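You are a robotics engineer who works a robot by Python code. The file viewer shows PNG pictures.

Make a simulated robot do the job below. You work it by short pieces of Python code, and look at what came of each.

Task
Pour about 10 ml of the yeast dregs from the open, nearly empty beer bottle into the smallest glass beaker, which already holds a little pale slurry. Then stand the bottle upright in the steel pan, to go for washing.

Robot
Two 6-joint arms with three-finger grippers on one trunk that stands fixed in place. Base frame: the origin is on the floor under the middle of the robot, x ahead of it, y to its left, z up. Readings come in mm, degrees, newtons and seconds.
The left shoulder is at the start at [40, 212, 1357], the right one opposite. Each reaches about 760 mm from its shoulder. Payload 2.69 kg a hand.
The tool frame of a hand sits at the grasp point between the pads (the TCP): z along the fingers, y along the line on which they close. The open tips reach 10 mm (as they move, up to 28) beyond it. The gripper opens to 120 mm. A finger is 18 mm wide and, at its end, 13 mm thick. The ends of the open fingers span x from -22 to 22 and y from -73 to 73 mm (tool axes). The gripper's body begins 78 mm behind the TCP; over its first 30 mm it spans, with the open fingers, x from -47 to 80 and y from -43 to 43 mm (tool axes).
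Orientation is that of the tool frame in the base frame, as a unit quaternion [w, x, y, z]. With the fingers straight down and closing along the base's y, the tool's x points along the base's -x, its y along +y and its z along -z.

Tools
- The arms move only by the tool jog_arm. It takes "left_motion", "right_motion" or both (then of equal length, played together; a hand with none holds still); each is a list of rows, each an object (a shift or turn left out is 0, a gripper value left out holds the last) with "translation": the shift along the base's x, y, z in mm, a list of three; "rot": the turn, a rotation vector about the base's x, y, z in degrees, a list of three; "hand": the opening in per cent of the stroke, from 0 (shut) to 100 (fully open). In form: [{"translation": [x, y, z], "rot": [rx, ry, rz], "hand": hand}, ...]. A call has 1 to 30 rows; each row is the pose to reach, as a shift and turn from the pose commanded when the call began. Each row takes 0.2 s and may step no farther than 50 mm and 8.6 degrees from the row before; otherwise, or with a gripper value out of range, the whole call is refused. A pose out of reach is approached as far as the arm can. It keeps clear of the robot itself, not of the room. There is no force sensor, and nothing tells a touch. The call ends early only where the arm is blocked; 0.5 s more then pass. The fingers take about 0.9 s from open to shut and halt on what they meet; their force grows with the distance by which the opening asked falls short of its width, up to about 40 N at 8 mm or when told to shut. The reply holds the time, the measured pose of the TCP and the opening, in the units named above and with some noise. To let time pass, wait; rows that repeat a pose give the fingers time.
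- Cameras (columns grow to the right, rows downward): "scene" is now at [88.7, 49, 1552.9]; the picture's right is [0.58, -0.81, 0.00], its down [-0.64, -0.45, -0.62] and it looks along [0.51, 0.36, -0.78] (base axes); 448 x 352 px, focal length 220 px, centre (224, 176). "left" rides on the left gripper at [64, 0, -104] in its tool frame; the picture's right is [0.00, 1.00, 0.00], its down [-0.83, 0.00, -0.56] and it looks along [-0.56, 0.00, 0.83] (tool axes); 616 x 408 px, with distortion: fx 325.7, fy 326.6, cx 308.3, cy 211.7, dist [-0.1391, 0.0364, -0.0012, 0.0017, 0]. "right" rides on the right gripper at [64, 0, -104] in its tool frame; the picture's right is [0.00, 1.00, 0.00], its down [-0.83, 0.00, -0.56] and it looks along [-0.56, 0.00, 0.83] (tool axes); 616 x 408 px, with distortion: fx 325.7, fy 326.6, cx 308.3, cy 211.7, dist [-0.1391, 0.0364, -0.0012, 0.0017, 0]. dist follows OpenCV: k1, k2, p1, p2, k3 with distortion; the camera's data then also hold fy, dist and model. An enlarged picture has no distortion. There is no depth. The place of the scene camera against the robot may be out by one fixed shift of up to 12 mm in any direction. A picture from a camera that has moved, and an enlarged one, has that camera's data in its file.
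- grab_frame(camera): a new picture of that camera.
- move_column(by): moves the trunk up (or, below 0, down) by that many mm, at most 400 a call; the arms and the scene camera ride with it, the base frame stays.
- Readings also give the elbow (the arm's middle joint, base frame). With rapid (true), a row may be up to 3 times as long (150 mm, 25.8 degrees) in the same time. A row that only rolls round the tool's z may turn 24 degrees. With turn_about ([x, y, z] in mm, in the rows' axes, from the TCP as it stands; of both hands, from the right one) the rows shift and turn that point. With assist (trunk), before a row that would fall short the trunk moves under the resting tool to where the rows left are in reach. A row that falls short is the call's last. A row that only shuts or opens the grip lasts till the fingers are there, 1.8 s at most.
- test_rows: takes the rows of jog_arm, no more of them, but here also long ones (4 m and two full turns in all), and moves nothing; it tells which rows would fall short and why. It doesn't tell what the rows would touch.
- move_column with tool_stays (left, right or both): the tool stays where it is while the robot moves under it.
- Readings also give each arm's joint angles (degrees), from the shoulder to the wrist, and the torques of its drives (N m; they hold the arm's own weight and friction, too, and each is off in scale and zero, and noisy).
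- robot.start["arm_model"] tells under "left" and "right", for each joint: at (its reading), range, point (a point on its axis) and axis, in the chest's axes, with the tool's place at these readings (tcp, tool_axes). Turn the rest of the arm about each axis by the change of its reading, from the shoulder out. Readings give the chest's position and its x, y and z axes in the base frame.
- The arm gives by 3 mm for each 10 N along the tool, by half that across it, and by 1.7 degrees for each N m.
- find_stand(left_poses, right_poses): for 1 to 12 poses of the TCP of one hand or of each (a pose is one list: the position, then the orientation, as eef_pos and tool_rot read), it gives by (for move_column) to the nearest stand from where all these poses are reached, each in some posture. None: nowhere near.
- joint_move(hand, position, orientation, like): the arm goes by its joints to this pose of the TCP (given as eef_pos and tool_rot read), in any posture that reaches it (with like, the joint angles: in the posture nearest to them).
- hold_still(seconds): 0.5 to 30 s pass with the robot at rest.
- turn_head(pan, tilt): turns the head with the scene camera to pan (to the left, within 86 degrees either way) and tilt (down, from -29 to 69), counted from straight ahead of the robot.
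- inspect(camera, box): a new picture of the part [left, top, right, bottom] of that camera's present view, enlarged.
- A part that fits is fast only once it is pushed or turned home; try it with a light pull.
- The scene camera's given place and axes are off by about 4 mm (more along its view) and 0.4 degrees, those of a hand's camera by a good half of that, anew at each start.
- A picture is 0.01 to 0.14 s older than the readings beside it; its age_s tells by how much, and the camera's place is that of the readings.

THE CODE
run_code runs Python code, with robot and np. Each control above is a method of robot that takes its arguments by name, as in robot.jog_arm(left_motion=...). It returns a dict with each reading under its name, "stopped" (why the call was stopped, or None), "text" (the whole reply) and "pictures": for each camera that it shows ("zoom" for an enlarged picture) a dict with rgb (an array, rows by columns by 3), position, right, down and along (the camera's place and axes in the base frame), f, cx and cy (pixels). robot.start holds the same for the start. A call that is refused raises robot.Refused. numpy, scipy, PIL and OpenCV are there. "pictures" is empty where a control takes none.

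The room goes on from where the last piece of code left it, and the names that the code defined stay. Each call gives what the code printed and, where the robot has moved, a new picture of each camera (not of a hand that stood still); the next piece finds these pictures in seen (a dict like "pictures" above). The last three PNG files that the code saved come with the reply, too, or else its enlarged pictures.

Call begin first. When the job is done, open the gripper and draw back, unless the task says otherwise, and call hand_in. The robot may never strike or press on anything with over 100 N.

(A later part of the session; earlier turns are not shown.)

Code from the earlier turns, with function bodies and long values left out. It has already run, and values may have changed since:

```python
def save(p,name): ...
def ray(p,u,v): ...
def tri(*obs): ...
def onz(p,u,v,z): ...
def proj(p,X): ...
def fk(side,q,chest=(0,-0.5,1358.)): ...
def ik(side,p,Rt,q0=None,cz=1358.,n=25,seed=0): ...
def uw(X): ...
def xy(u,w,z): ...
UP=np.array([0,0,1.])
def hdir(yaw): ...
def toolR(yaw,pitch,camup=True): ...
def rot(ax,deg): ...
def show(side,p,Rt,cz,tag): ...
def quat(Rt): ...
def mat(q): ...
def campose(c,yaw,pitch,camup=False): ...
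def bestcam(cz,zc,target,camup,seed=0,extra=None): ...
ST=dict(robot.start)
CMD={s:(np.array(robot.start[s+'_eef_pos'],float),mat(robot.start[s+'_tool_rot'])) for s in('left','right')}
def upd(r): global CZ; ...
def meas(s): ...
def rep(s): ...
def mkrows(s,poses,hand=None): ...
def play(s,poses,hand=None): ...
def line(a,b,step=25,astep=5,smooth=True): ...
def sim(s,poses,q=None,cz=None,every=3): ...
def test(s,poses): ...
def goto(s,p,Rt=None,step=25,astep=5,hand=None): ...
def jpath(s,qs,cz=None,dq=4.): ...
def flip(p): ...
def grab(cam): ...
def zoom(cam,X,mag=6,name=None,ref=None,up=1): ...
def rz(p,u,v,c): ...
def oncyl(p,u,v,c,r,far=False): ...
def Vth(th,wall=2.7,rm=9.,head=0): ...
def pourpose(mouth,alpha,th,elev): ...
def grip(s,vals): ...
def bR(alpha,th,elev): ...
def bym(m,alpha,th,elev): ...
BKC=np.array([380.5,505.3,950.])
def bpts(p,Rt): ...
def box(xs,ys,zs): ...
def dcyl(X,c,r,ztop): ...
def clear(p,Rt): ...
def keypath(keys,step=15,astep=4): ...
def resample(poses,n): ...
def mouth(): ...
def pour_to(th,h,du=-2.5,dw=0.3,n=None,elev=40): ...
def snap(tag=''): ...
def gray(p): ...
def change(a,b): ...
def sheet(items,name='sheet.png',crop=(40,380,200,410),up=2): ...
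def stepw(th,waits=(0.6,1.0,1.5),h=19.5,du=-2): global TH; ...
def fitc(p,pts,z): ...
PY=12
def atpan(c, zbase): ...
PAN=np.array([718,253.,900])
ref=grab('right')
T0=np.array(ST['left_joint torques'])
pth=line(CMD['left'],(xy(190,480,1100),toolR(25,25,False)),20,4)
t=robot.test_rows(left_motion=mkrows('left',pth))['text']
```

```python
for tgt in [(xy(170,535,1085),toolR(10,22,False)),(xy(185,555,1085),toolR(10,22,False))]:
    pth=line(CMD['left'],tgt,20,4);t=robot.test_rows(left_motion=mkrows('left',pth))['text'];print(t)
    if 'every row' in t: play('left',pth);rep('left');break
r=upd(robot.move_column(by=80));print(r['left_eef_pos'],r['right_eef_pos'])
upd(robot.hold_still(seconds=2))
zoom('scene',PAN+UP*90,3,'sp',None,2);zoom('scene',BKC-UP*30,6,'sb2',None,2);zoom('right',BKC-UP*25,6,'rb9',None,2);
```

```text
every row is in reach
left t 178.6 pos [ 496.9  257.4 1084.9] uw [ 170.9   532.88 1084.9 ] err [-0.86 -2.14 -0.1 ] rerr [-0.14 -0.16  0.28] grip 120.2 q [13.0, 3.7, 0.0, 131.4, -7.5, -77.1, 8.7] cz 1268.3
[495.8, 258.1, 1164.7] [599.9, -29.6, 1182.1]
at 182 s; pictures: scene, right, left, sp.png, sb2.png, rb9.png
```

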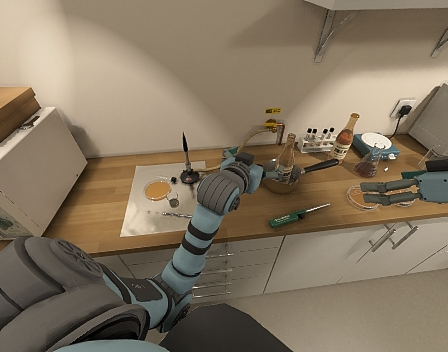

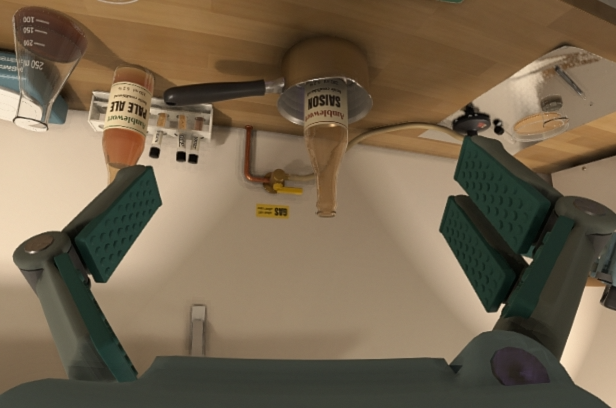

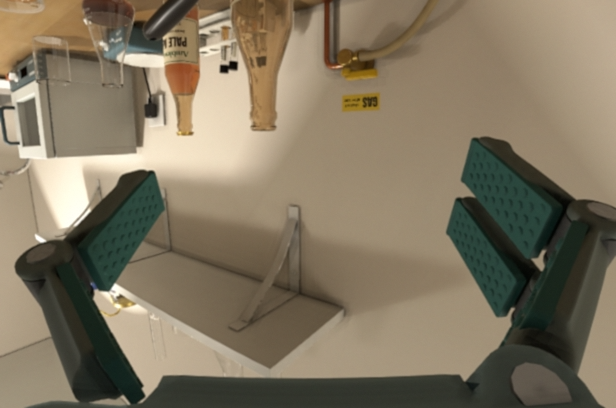

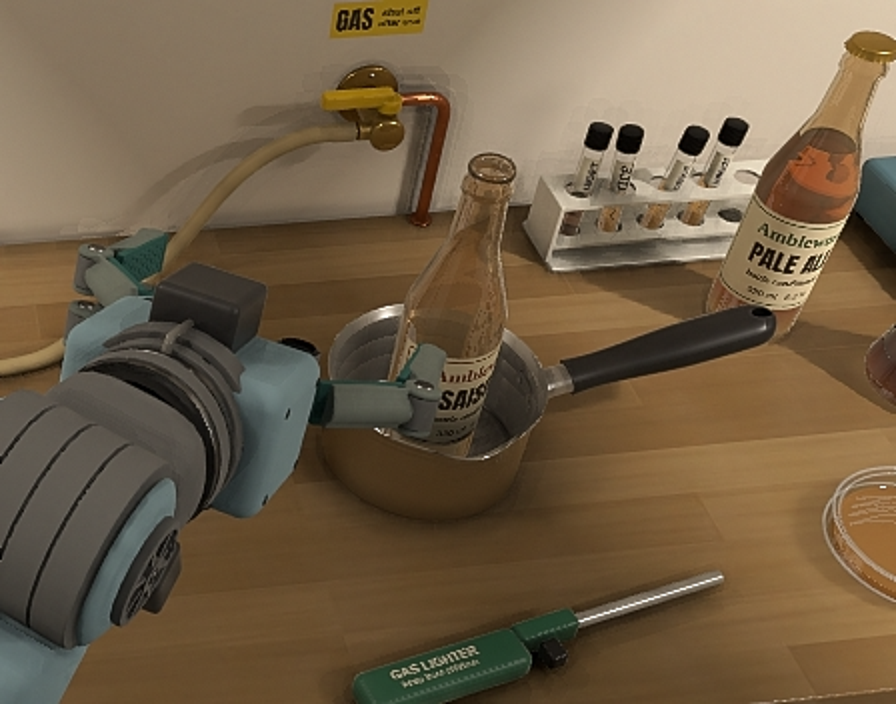

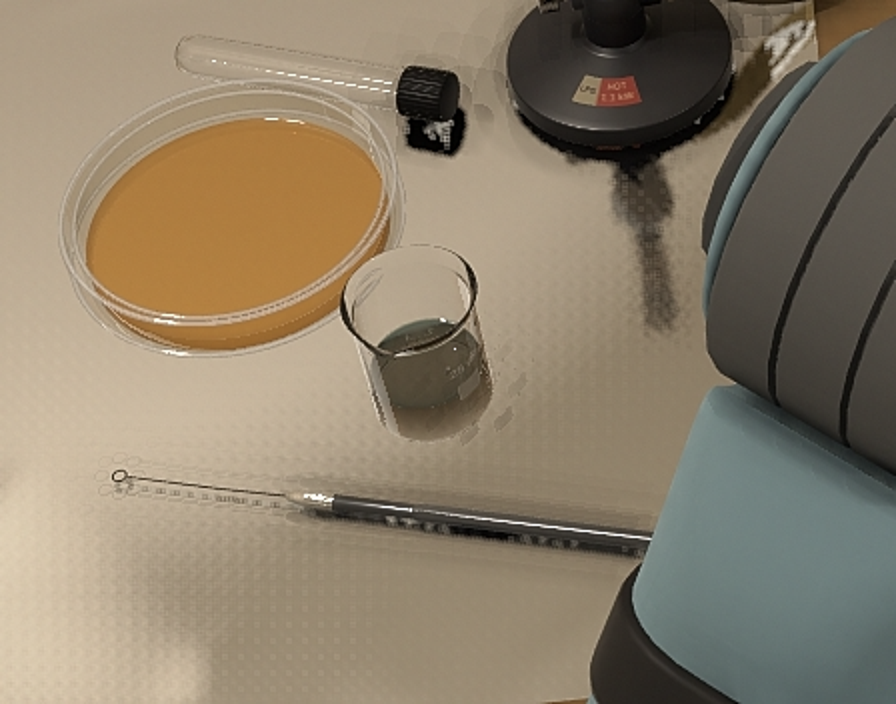

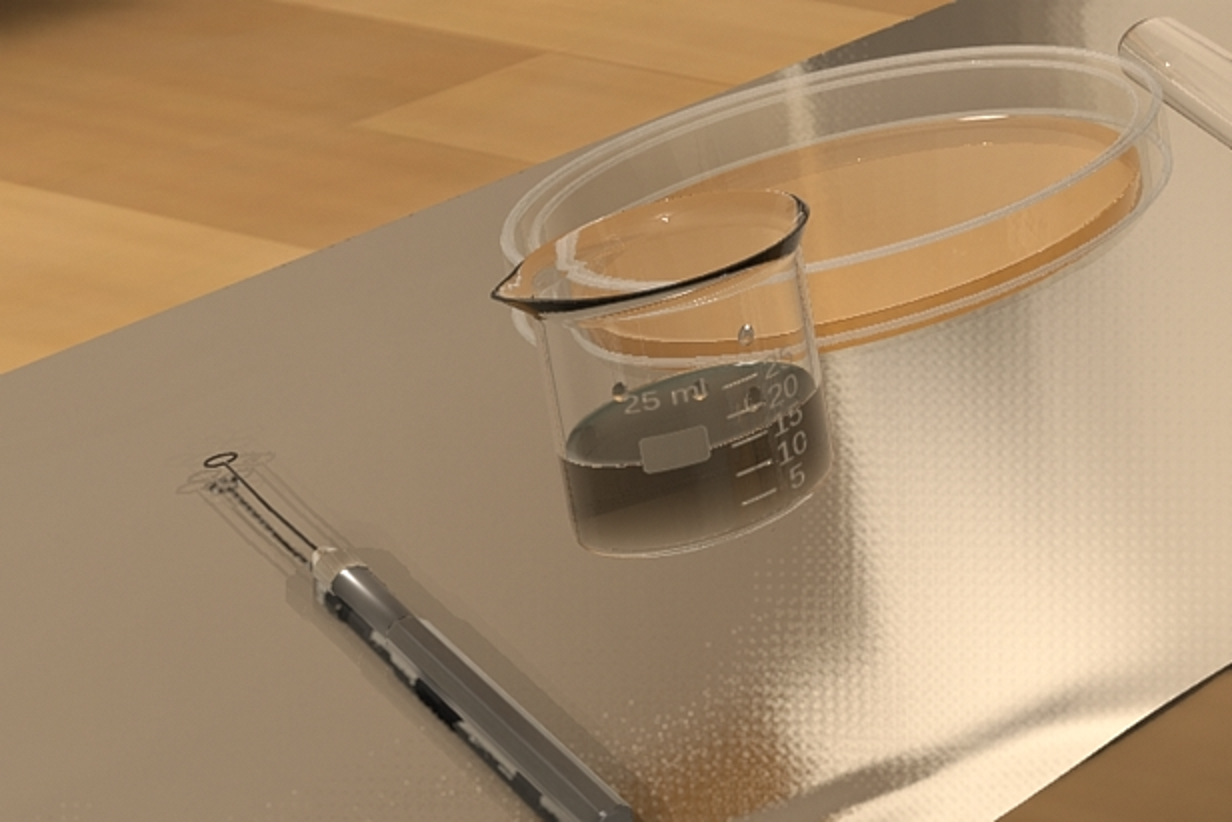

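Request:
hand_in()

```text
Handed in.
```

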